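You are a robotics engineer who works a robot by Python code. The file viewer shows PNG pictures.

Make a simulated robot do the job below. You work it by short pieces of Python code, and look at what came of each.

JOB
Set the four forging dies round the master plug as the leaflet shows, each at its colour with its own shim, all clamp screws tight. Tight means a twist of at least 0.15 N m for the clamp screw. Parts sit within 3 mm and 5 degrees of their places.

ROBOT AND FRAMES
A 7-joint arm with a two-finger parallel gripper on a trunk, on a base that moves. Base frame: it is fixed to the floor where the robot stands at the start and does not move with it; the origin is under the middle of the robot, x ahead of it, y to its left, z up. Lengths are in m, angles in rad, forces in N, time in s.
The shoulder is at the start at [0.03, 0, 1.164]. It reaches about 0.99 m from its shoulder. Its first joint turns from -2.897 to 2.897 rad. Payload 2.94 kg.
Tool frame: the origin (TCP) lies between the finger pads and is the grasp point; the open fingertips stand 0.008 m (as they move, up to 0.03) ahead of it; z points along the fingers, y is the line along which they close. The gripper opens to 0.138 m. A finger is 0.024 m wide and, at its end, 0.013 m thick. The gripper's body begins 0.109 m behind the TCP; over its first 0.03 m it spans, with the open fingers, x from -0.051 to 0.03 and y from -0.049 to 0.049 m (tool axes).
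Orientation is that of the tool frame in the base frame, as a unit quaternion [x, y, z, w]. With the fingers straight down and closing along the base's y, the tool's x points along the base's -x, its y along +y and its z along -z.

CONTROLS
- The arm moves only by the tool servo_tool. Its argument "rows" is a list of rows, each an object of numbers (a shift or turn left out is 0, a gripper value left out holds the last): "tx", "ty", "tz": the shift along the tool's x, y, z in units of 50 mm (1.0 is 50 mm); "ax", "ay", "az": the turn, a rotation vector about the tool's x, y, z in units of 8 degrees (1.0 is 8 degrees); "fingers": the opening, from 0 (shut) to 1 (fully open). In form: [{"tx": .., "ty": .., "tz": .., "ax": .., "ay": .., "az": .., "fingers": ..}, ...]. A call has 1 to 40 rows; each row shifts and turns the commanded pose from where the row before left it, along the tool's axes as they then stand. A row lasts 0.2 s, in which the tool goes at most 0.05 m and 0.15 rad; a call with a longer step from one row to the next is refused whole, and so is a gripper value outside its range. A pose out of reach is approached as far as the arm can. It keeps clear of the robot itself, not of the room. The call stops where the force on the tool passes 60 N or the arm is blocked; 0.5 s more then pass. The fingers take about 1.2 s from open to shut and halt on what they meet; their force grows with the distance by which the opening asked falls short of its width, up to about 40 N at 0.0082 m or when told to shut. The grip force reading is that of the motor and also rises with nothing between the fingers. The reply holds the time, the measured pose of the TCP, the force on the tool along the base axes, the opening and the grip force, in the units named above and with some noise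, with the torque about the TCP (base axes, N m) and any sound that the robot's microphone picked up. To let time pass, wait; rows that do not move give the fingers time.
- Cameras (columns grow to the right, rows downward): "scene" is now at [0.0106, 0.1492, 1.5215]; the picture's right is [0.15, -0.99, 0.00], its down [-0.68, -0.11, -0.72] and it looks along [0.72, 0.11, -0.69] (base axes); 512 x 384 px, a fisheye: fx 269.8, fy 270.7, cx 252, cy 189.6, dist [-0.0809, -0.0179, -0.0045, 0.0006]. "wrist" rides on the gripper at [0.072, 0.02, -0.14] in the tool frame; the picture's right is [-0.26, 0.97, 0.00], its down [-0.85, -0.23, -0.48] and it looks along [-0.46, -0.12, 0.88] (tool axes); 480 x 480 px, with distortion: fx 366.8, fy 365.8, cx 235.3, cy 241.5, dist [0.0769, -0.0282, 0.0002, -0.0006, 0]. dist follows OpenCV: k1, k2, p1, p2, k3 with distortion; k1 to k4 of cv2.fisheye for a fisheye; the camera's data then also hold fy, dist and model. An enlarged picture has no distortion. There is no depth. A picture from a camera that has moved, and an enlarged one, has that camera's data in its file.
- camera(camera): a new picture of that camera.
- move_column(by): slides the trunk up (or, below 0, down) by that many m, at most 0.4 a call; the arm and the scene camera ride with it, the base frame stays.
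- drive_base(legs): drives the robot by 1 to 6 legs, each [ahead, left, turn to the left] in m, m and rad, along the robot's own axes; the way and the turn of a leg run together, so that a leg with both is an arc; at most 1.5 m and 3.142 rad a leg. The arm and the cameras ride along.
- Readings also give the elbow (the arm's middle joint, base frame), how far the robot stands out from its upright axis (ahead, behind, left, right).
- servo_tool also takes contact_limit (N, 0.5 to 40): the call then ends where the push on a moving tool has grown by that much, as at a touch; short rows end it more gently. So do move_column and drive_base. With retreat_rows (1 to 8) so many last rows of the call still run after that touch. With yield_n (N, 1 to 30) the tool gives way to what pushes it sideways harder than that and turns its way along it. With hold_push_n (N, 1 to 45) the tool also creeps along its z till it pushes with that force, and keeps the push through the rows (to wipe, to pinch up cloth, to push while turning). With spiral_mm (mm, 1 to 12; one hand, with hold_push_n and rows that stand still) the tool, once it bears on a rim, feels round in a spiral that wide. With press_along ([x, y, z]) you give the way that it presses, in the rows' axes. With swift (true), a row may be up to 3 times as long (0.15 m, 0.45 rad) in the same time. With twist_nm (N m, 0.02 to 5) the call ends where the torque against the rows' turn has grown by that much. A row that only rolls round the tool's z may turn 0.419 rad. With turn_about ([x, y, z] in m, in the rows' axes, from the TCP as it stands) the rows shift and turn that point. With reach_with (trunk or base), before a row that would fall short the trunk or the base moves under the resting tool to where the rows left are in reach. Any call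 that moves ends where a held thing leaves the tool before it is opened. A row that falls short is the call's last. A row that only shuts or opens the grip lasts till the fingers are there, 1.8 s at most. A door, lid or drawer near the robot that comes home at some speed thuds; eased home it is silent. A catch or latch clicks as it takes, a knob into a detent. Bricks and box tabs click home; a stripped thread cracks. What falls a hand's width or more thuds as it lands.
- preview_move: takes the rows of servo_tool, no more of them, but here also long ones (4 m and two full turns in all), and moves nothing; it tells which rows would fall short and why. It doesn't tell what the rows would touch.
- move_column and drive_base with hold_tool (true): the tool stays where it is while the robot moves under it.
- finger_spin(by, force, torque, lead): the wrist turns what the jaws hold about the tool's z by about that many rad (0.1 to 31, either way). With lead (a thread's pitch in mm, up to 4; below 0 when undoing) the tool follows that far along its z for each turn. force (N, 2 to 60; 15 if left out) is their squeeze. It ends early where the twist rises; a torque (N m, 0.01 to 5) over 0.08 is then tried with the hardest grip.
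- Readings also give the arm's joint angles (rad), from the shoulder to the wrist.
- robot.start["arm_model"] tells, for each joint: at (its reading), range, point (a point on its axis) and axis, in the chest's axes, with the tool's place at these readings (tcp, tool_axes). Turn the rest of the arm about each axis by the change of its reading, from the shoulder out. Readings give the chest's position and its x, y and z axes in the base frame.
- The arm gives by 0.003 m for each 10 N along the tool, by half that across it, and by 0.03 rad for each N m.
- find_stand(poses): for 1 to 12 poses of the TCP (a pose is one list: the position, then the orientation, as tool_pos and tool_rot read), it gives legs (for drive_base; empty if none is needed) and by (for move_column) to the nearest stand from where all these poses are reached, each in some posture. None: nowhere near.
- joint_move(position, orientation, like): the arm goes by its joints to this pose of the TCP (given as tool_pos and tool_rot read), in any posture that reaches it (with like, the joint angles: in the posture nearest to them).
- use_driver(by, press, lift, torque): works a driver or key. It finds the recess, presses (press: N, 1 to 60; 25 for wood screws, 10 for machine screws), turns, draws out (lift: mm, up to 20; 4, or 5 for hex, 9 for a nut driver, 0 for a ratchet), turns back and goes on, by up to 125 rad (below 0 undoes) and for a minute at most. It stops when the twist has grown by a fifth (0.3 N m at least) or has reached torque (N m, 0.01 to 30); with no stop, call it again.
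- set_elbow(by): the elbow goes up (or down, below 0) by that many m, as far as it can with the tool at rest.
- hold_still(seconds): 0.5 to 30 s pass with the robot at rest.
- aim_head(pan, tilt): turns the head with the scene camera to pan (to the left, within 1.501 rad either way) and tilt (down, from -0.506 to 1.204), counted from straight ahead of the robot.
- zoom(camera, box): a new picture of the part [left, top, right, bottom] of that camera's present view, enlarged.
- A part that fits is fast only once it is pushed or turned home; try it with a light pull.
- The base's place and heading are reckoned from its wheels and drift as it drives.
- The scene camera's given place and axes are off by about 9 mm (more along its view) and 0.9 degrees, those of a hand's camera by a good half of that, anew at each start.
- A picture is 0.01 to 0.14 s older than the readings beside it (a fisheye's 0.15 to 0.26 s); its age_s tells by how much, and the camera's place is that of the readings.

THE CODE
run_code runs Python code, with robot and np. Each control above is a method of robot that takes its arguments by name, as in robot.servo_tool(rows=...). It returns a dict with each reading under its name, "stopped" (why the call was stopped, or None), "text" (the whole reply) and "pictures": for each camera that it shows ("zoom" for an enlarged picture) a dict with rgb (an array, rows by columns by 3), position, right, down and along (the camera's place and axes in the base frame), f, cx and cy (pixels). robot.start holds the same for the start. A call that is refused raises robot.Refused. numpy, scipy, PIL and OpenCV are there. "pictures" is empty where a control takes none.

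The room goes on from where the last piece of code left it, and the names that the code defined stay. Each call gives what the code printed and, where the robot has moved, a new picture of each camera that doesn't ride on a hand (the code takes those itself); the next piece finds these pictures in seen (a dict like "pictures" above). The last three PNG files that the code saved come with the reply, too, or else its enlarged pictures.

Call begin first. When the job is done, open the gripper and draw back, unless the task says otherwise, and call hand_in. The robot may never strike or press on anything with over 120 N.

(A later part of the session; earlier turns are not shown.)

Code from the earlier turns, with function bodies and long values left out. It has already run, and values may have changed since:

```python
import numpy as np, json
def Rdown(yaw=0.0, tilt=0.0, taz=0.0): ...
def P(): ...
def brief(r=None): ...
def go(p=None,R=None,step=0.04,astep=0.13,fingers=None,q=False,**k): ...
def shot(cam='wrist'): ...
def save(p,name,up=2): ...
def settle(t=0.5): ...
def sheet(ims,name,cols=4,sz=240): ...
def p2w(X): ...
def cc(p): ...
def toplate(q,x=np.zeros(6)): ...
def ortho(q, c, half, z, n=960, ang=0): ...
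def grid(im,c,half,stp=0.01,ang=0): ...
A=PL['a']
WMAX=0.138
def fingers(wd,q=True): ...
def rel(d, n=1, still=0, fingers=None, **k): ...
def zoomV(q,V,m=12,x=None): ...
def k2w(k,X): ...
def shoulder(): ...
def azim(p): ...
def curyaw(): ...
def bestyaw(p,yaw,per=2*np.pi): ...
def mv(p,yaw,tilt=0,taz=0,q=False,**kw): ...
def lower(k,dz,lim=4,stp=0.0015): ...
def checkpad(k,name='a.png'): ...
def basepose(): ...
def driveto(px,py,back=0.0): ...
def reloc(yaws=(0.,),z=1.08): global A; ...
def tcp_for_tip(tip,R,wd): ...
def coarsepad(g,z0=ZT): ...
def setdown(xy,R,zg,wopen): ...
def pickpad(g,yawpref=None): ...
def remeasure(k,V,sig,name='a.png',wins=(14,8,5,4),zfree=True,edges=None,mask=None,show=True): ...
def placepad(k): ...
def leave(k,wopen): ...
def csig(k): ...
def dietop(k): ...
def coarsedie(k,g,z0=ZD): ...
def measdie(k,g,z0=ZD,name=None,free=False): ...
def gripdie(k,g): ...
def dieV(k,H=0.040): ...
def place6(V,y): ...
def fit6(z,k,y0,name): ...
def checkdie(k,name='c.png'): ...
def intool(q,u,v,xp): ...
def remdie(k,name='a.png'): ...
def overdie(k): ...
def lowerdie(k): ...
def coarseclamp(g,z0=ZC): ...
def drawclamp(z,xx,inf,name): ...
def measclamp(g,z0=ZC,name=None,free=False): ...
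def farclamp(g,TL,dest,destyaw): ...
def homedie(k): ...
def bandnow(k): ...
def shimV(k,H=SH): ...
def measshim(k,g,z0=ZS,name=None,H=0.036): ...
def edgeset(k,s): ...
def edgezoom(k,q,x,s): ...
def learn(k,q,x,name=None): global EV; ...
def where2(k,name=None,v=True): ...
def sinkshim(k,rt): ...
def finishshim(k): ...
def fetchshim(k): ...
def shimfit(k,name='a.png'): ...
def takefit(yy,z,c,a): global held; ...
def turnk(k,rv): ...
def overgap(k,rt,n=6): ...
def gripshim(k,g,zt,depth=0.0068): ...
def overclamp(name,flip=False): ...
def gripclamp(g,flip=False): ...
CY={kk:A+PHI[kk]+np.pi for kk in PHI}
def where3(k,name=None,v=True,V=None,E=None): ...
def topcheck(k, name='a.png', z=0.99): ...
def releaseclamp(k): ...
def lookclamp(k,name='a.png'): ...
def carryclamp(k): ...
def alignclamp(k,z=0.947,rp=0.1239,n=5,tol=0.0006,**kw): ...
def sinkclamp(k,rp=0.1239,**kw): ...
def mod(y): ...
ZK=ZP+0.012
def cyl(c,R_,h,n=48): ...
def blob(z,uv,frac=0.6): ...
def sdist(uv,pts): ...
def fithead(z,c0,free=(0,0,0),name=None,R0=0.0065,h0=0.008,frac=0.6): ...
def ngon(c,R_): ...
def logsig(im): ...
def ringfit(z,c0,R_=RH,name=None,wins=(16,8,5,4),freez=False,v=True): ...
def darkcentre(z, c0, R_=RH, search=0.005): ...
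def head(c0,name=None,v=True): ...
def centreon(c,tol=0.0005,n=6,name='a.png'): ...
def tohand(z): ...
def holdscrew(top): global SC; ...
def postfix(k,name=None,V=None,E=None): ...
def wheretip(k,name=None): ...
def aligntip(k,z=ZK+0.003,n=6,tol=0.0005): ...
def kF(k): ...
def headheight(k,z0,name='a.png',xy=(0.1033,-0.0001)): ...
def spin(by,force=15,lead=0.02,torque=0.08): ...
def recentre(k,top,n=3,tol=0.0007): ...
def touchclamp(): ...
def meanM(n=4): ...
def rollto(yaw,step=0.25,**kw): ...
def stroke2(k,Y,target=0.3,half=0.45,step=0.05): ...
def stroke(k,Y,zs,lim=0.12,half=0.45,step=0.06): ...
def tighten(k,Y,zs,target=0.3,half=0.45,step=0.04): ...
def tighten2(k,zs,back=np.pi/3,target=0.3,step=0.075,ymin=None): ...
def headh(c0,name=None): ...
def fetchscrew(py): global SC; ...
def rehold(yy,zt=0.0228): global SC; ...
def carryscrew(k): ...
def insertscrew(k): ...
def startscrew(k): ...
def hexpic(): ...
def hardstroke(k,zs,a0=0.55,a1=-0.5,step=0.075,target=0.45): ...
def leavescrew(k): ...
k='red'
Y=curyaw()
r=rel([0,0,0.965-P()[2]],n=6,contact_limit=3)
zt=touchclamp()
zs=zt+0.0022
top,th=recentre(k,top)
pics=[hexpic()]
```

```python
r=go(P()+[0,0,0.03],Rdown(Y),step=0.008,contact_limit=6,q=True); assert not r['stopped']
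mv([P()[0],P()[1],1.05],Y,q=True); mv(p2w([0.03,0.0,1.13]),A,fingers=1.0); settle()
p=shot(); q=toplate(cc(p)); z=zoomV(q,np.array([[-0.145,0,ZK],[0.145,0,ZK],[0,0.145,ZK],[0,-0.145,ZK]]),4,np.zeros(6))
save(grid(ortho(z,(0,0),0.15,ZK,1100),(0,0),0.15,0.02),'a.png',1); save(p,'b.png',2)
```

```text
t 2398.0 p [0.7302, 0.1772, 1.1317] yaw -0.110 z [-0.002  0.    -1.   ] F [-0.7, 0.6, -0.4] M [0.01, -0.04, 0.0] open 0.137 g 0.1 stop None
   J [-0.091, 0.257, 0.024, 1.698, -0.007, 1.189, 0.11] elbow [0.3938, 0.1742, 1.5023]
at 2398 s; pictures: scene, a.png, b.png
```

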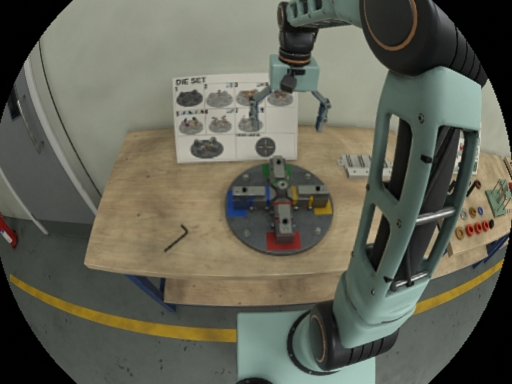

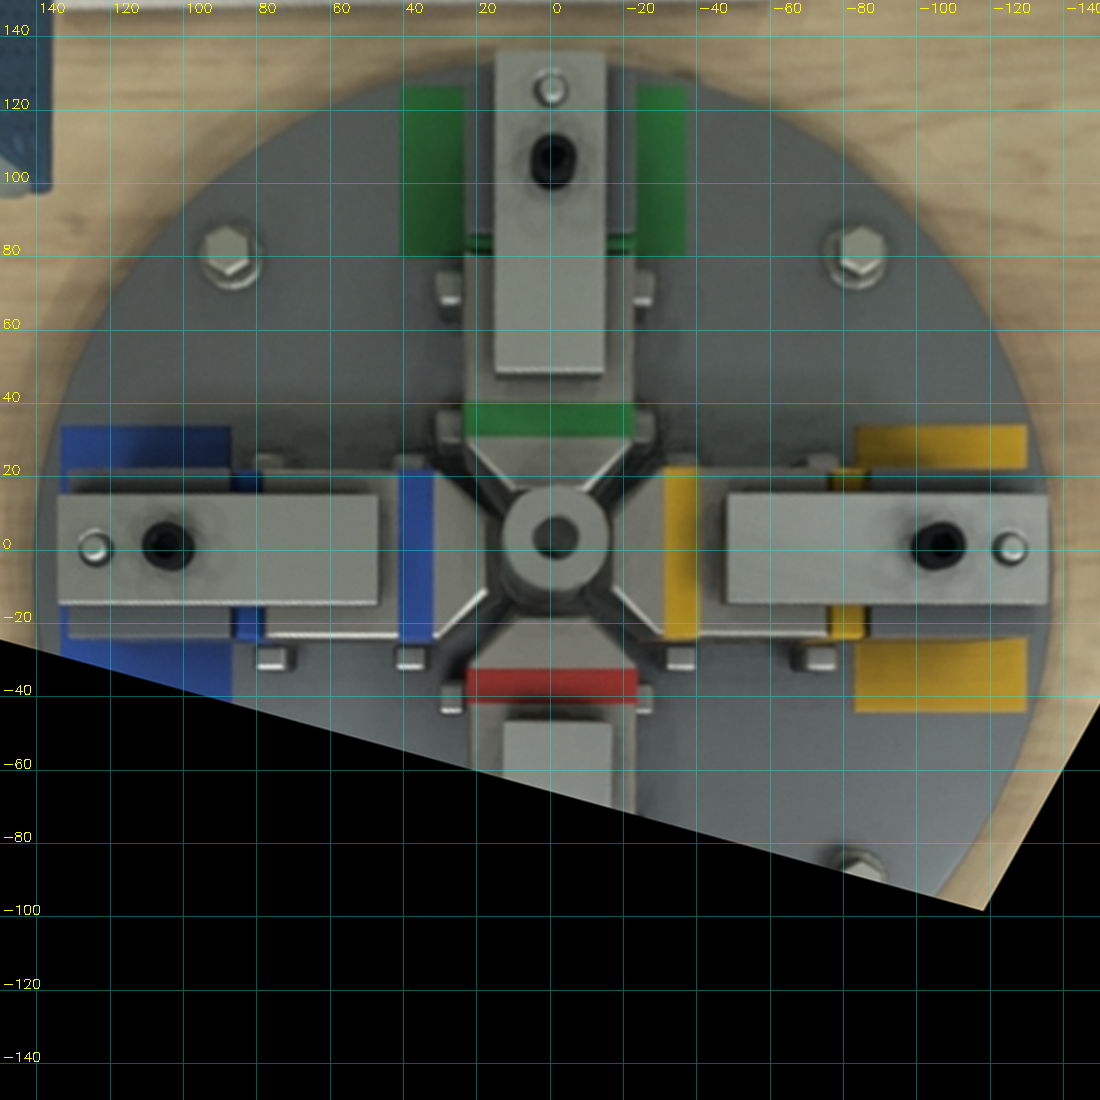

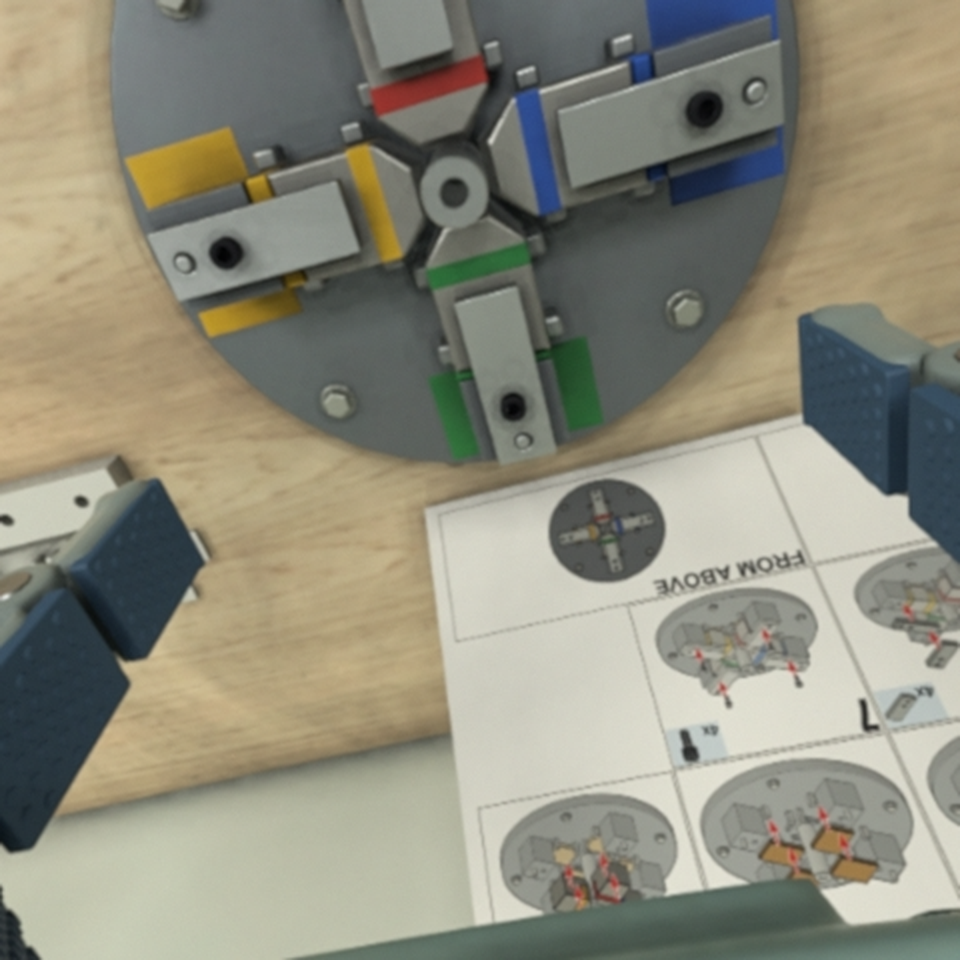

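```python
mv(p2w([-0.05,0.0,1.13]),A,q=True); settle()
p=shot(); q=toplate(cc(p)); z=zoomV(q,np.array([[-0.145,0,ZK],[0.145,0,ZK],[0,0.145,ZK],[0,-0.145,ZK]]),4,np.zeros(6))
save(grid(ortho(z,(0,0),0.15,ZK,1100),(0,0),0.15,0.02),'a.png',1)
mv(p2w([-0.10,-0.28,1.15]),A); settle()
z=robot.zoom(camera='scene',box=[215,140,345,270])['pictures']['zoom']; save(z,'b.png',2)
z=robot.zoom(camera='scene',box=[80,60,420,290])['pictures']['zoom']; save(z,'c.png',2)
```

```text
t 2402.1 p [0.5696, -0.0837, 1.1502] yaw -0.100 z [-0.002  0.    -1.   ] F [0.4, 0.1, -0.4] M [0.01, -0.01, -0.01] open 0.1376 g 0.2 stop None
   J [0.286, 0.079, -0.335, 1.873, 0.028, 1.197, -0.646] elbow [0.321, 0.1443, 1.5194]
at 2403 s; pictures: scene, a.png, b.png, c.png
```

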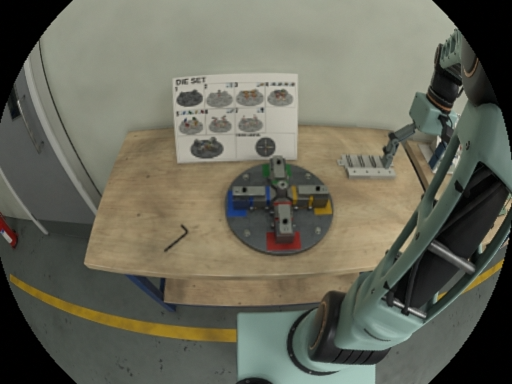

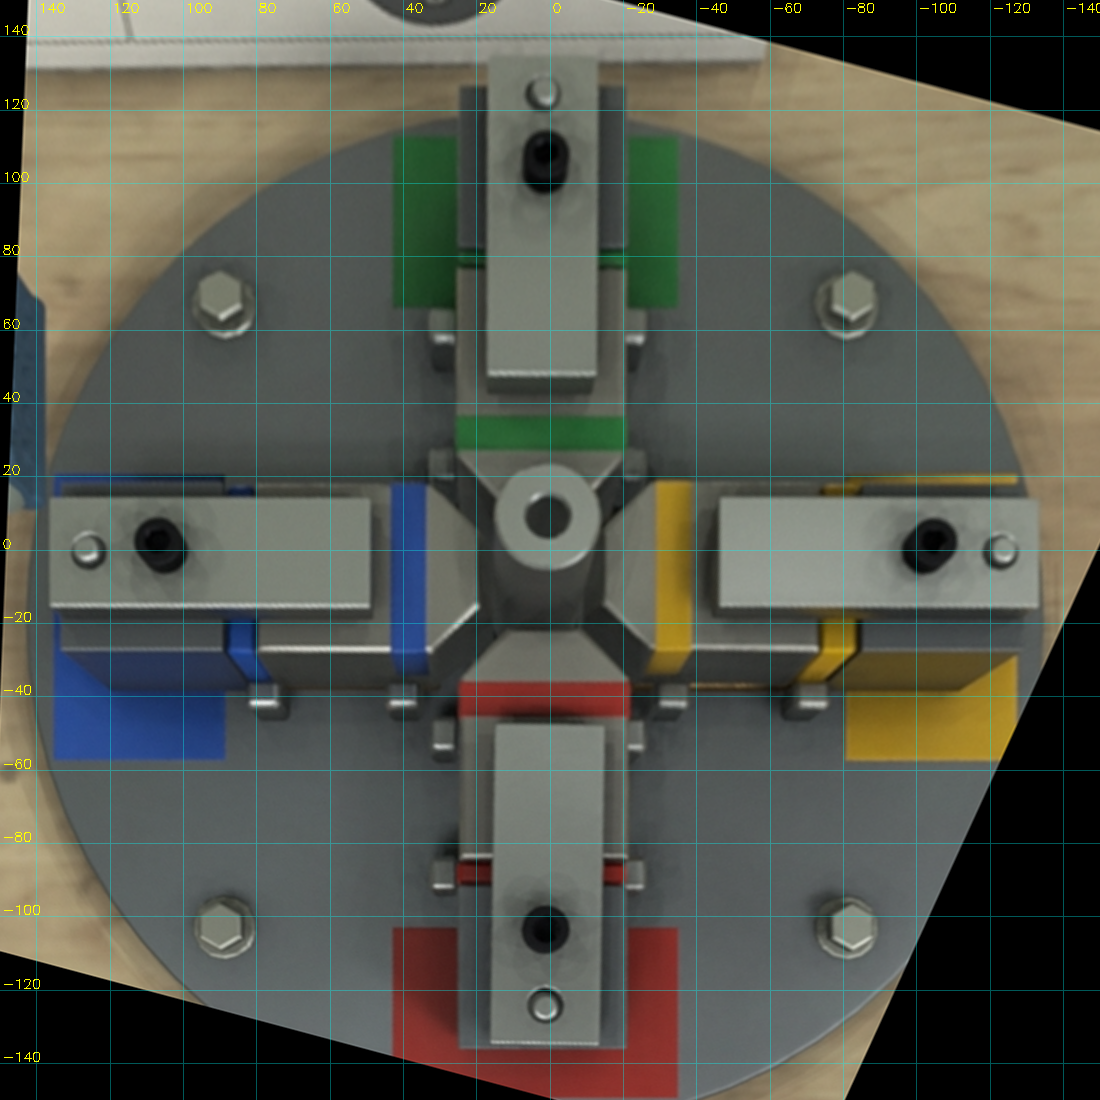

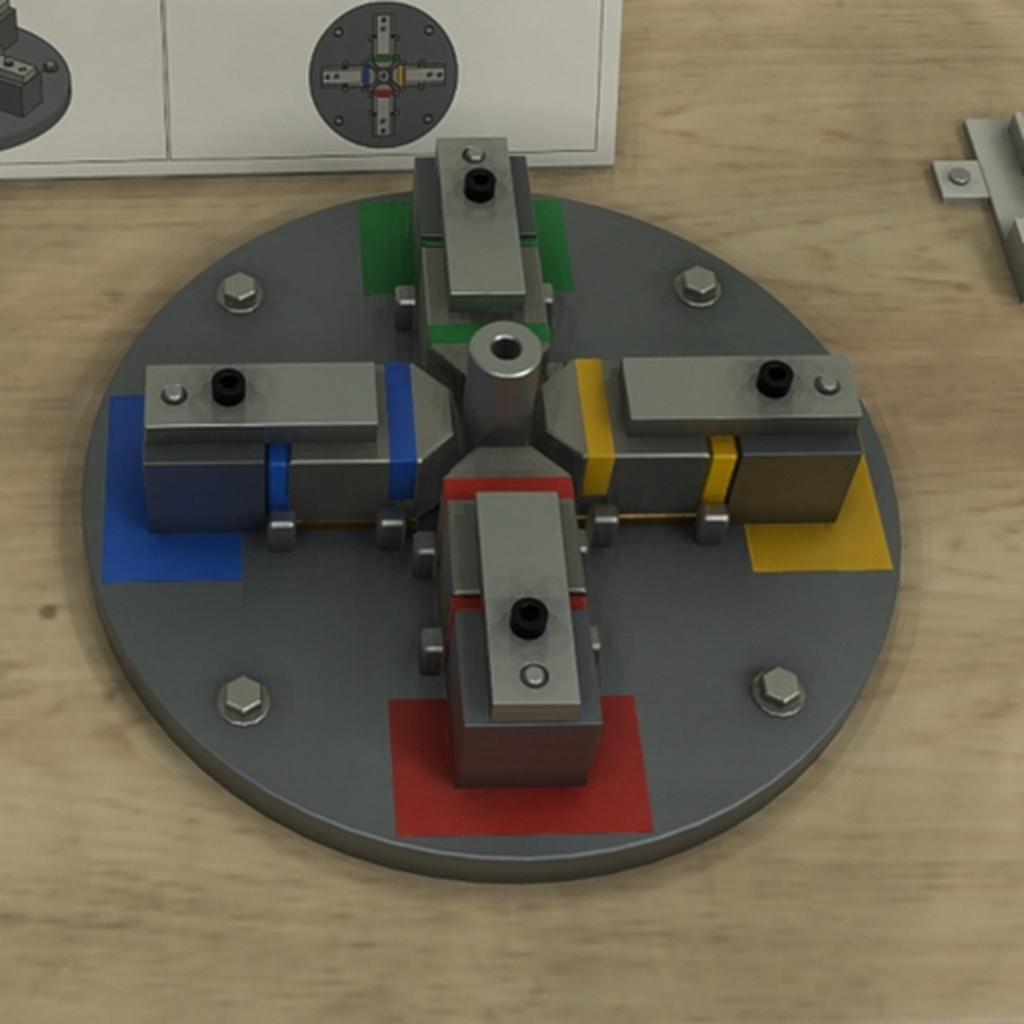

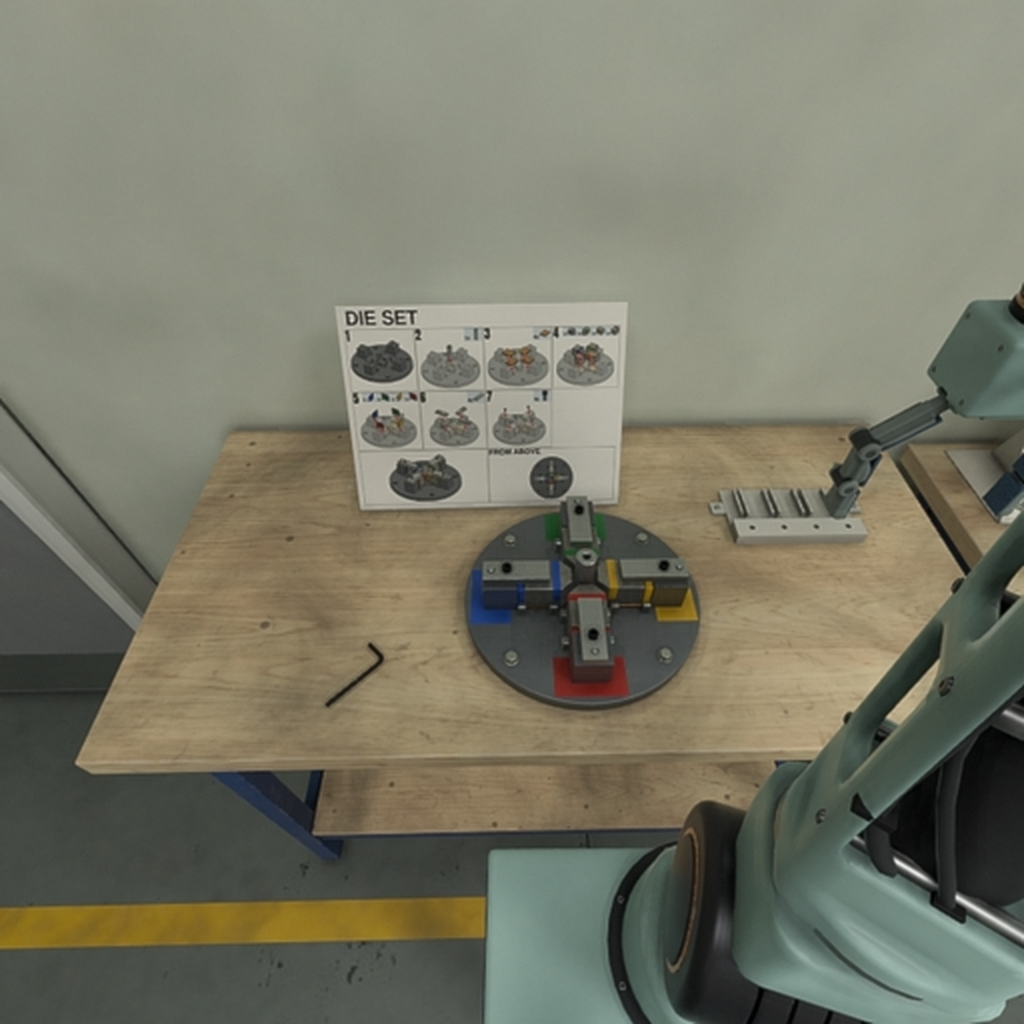

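Request:
hand_in()

```text
Handed in.
```

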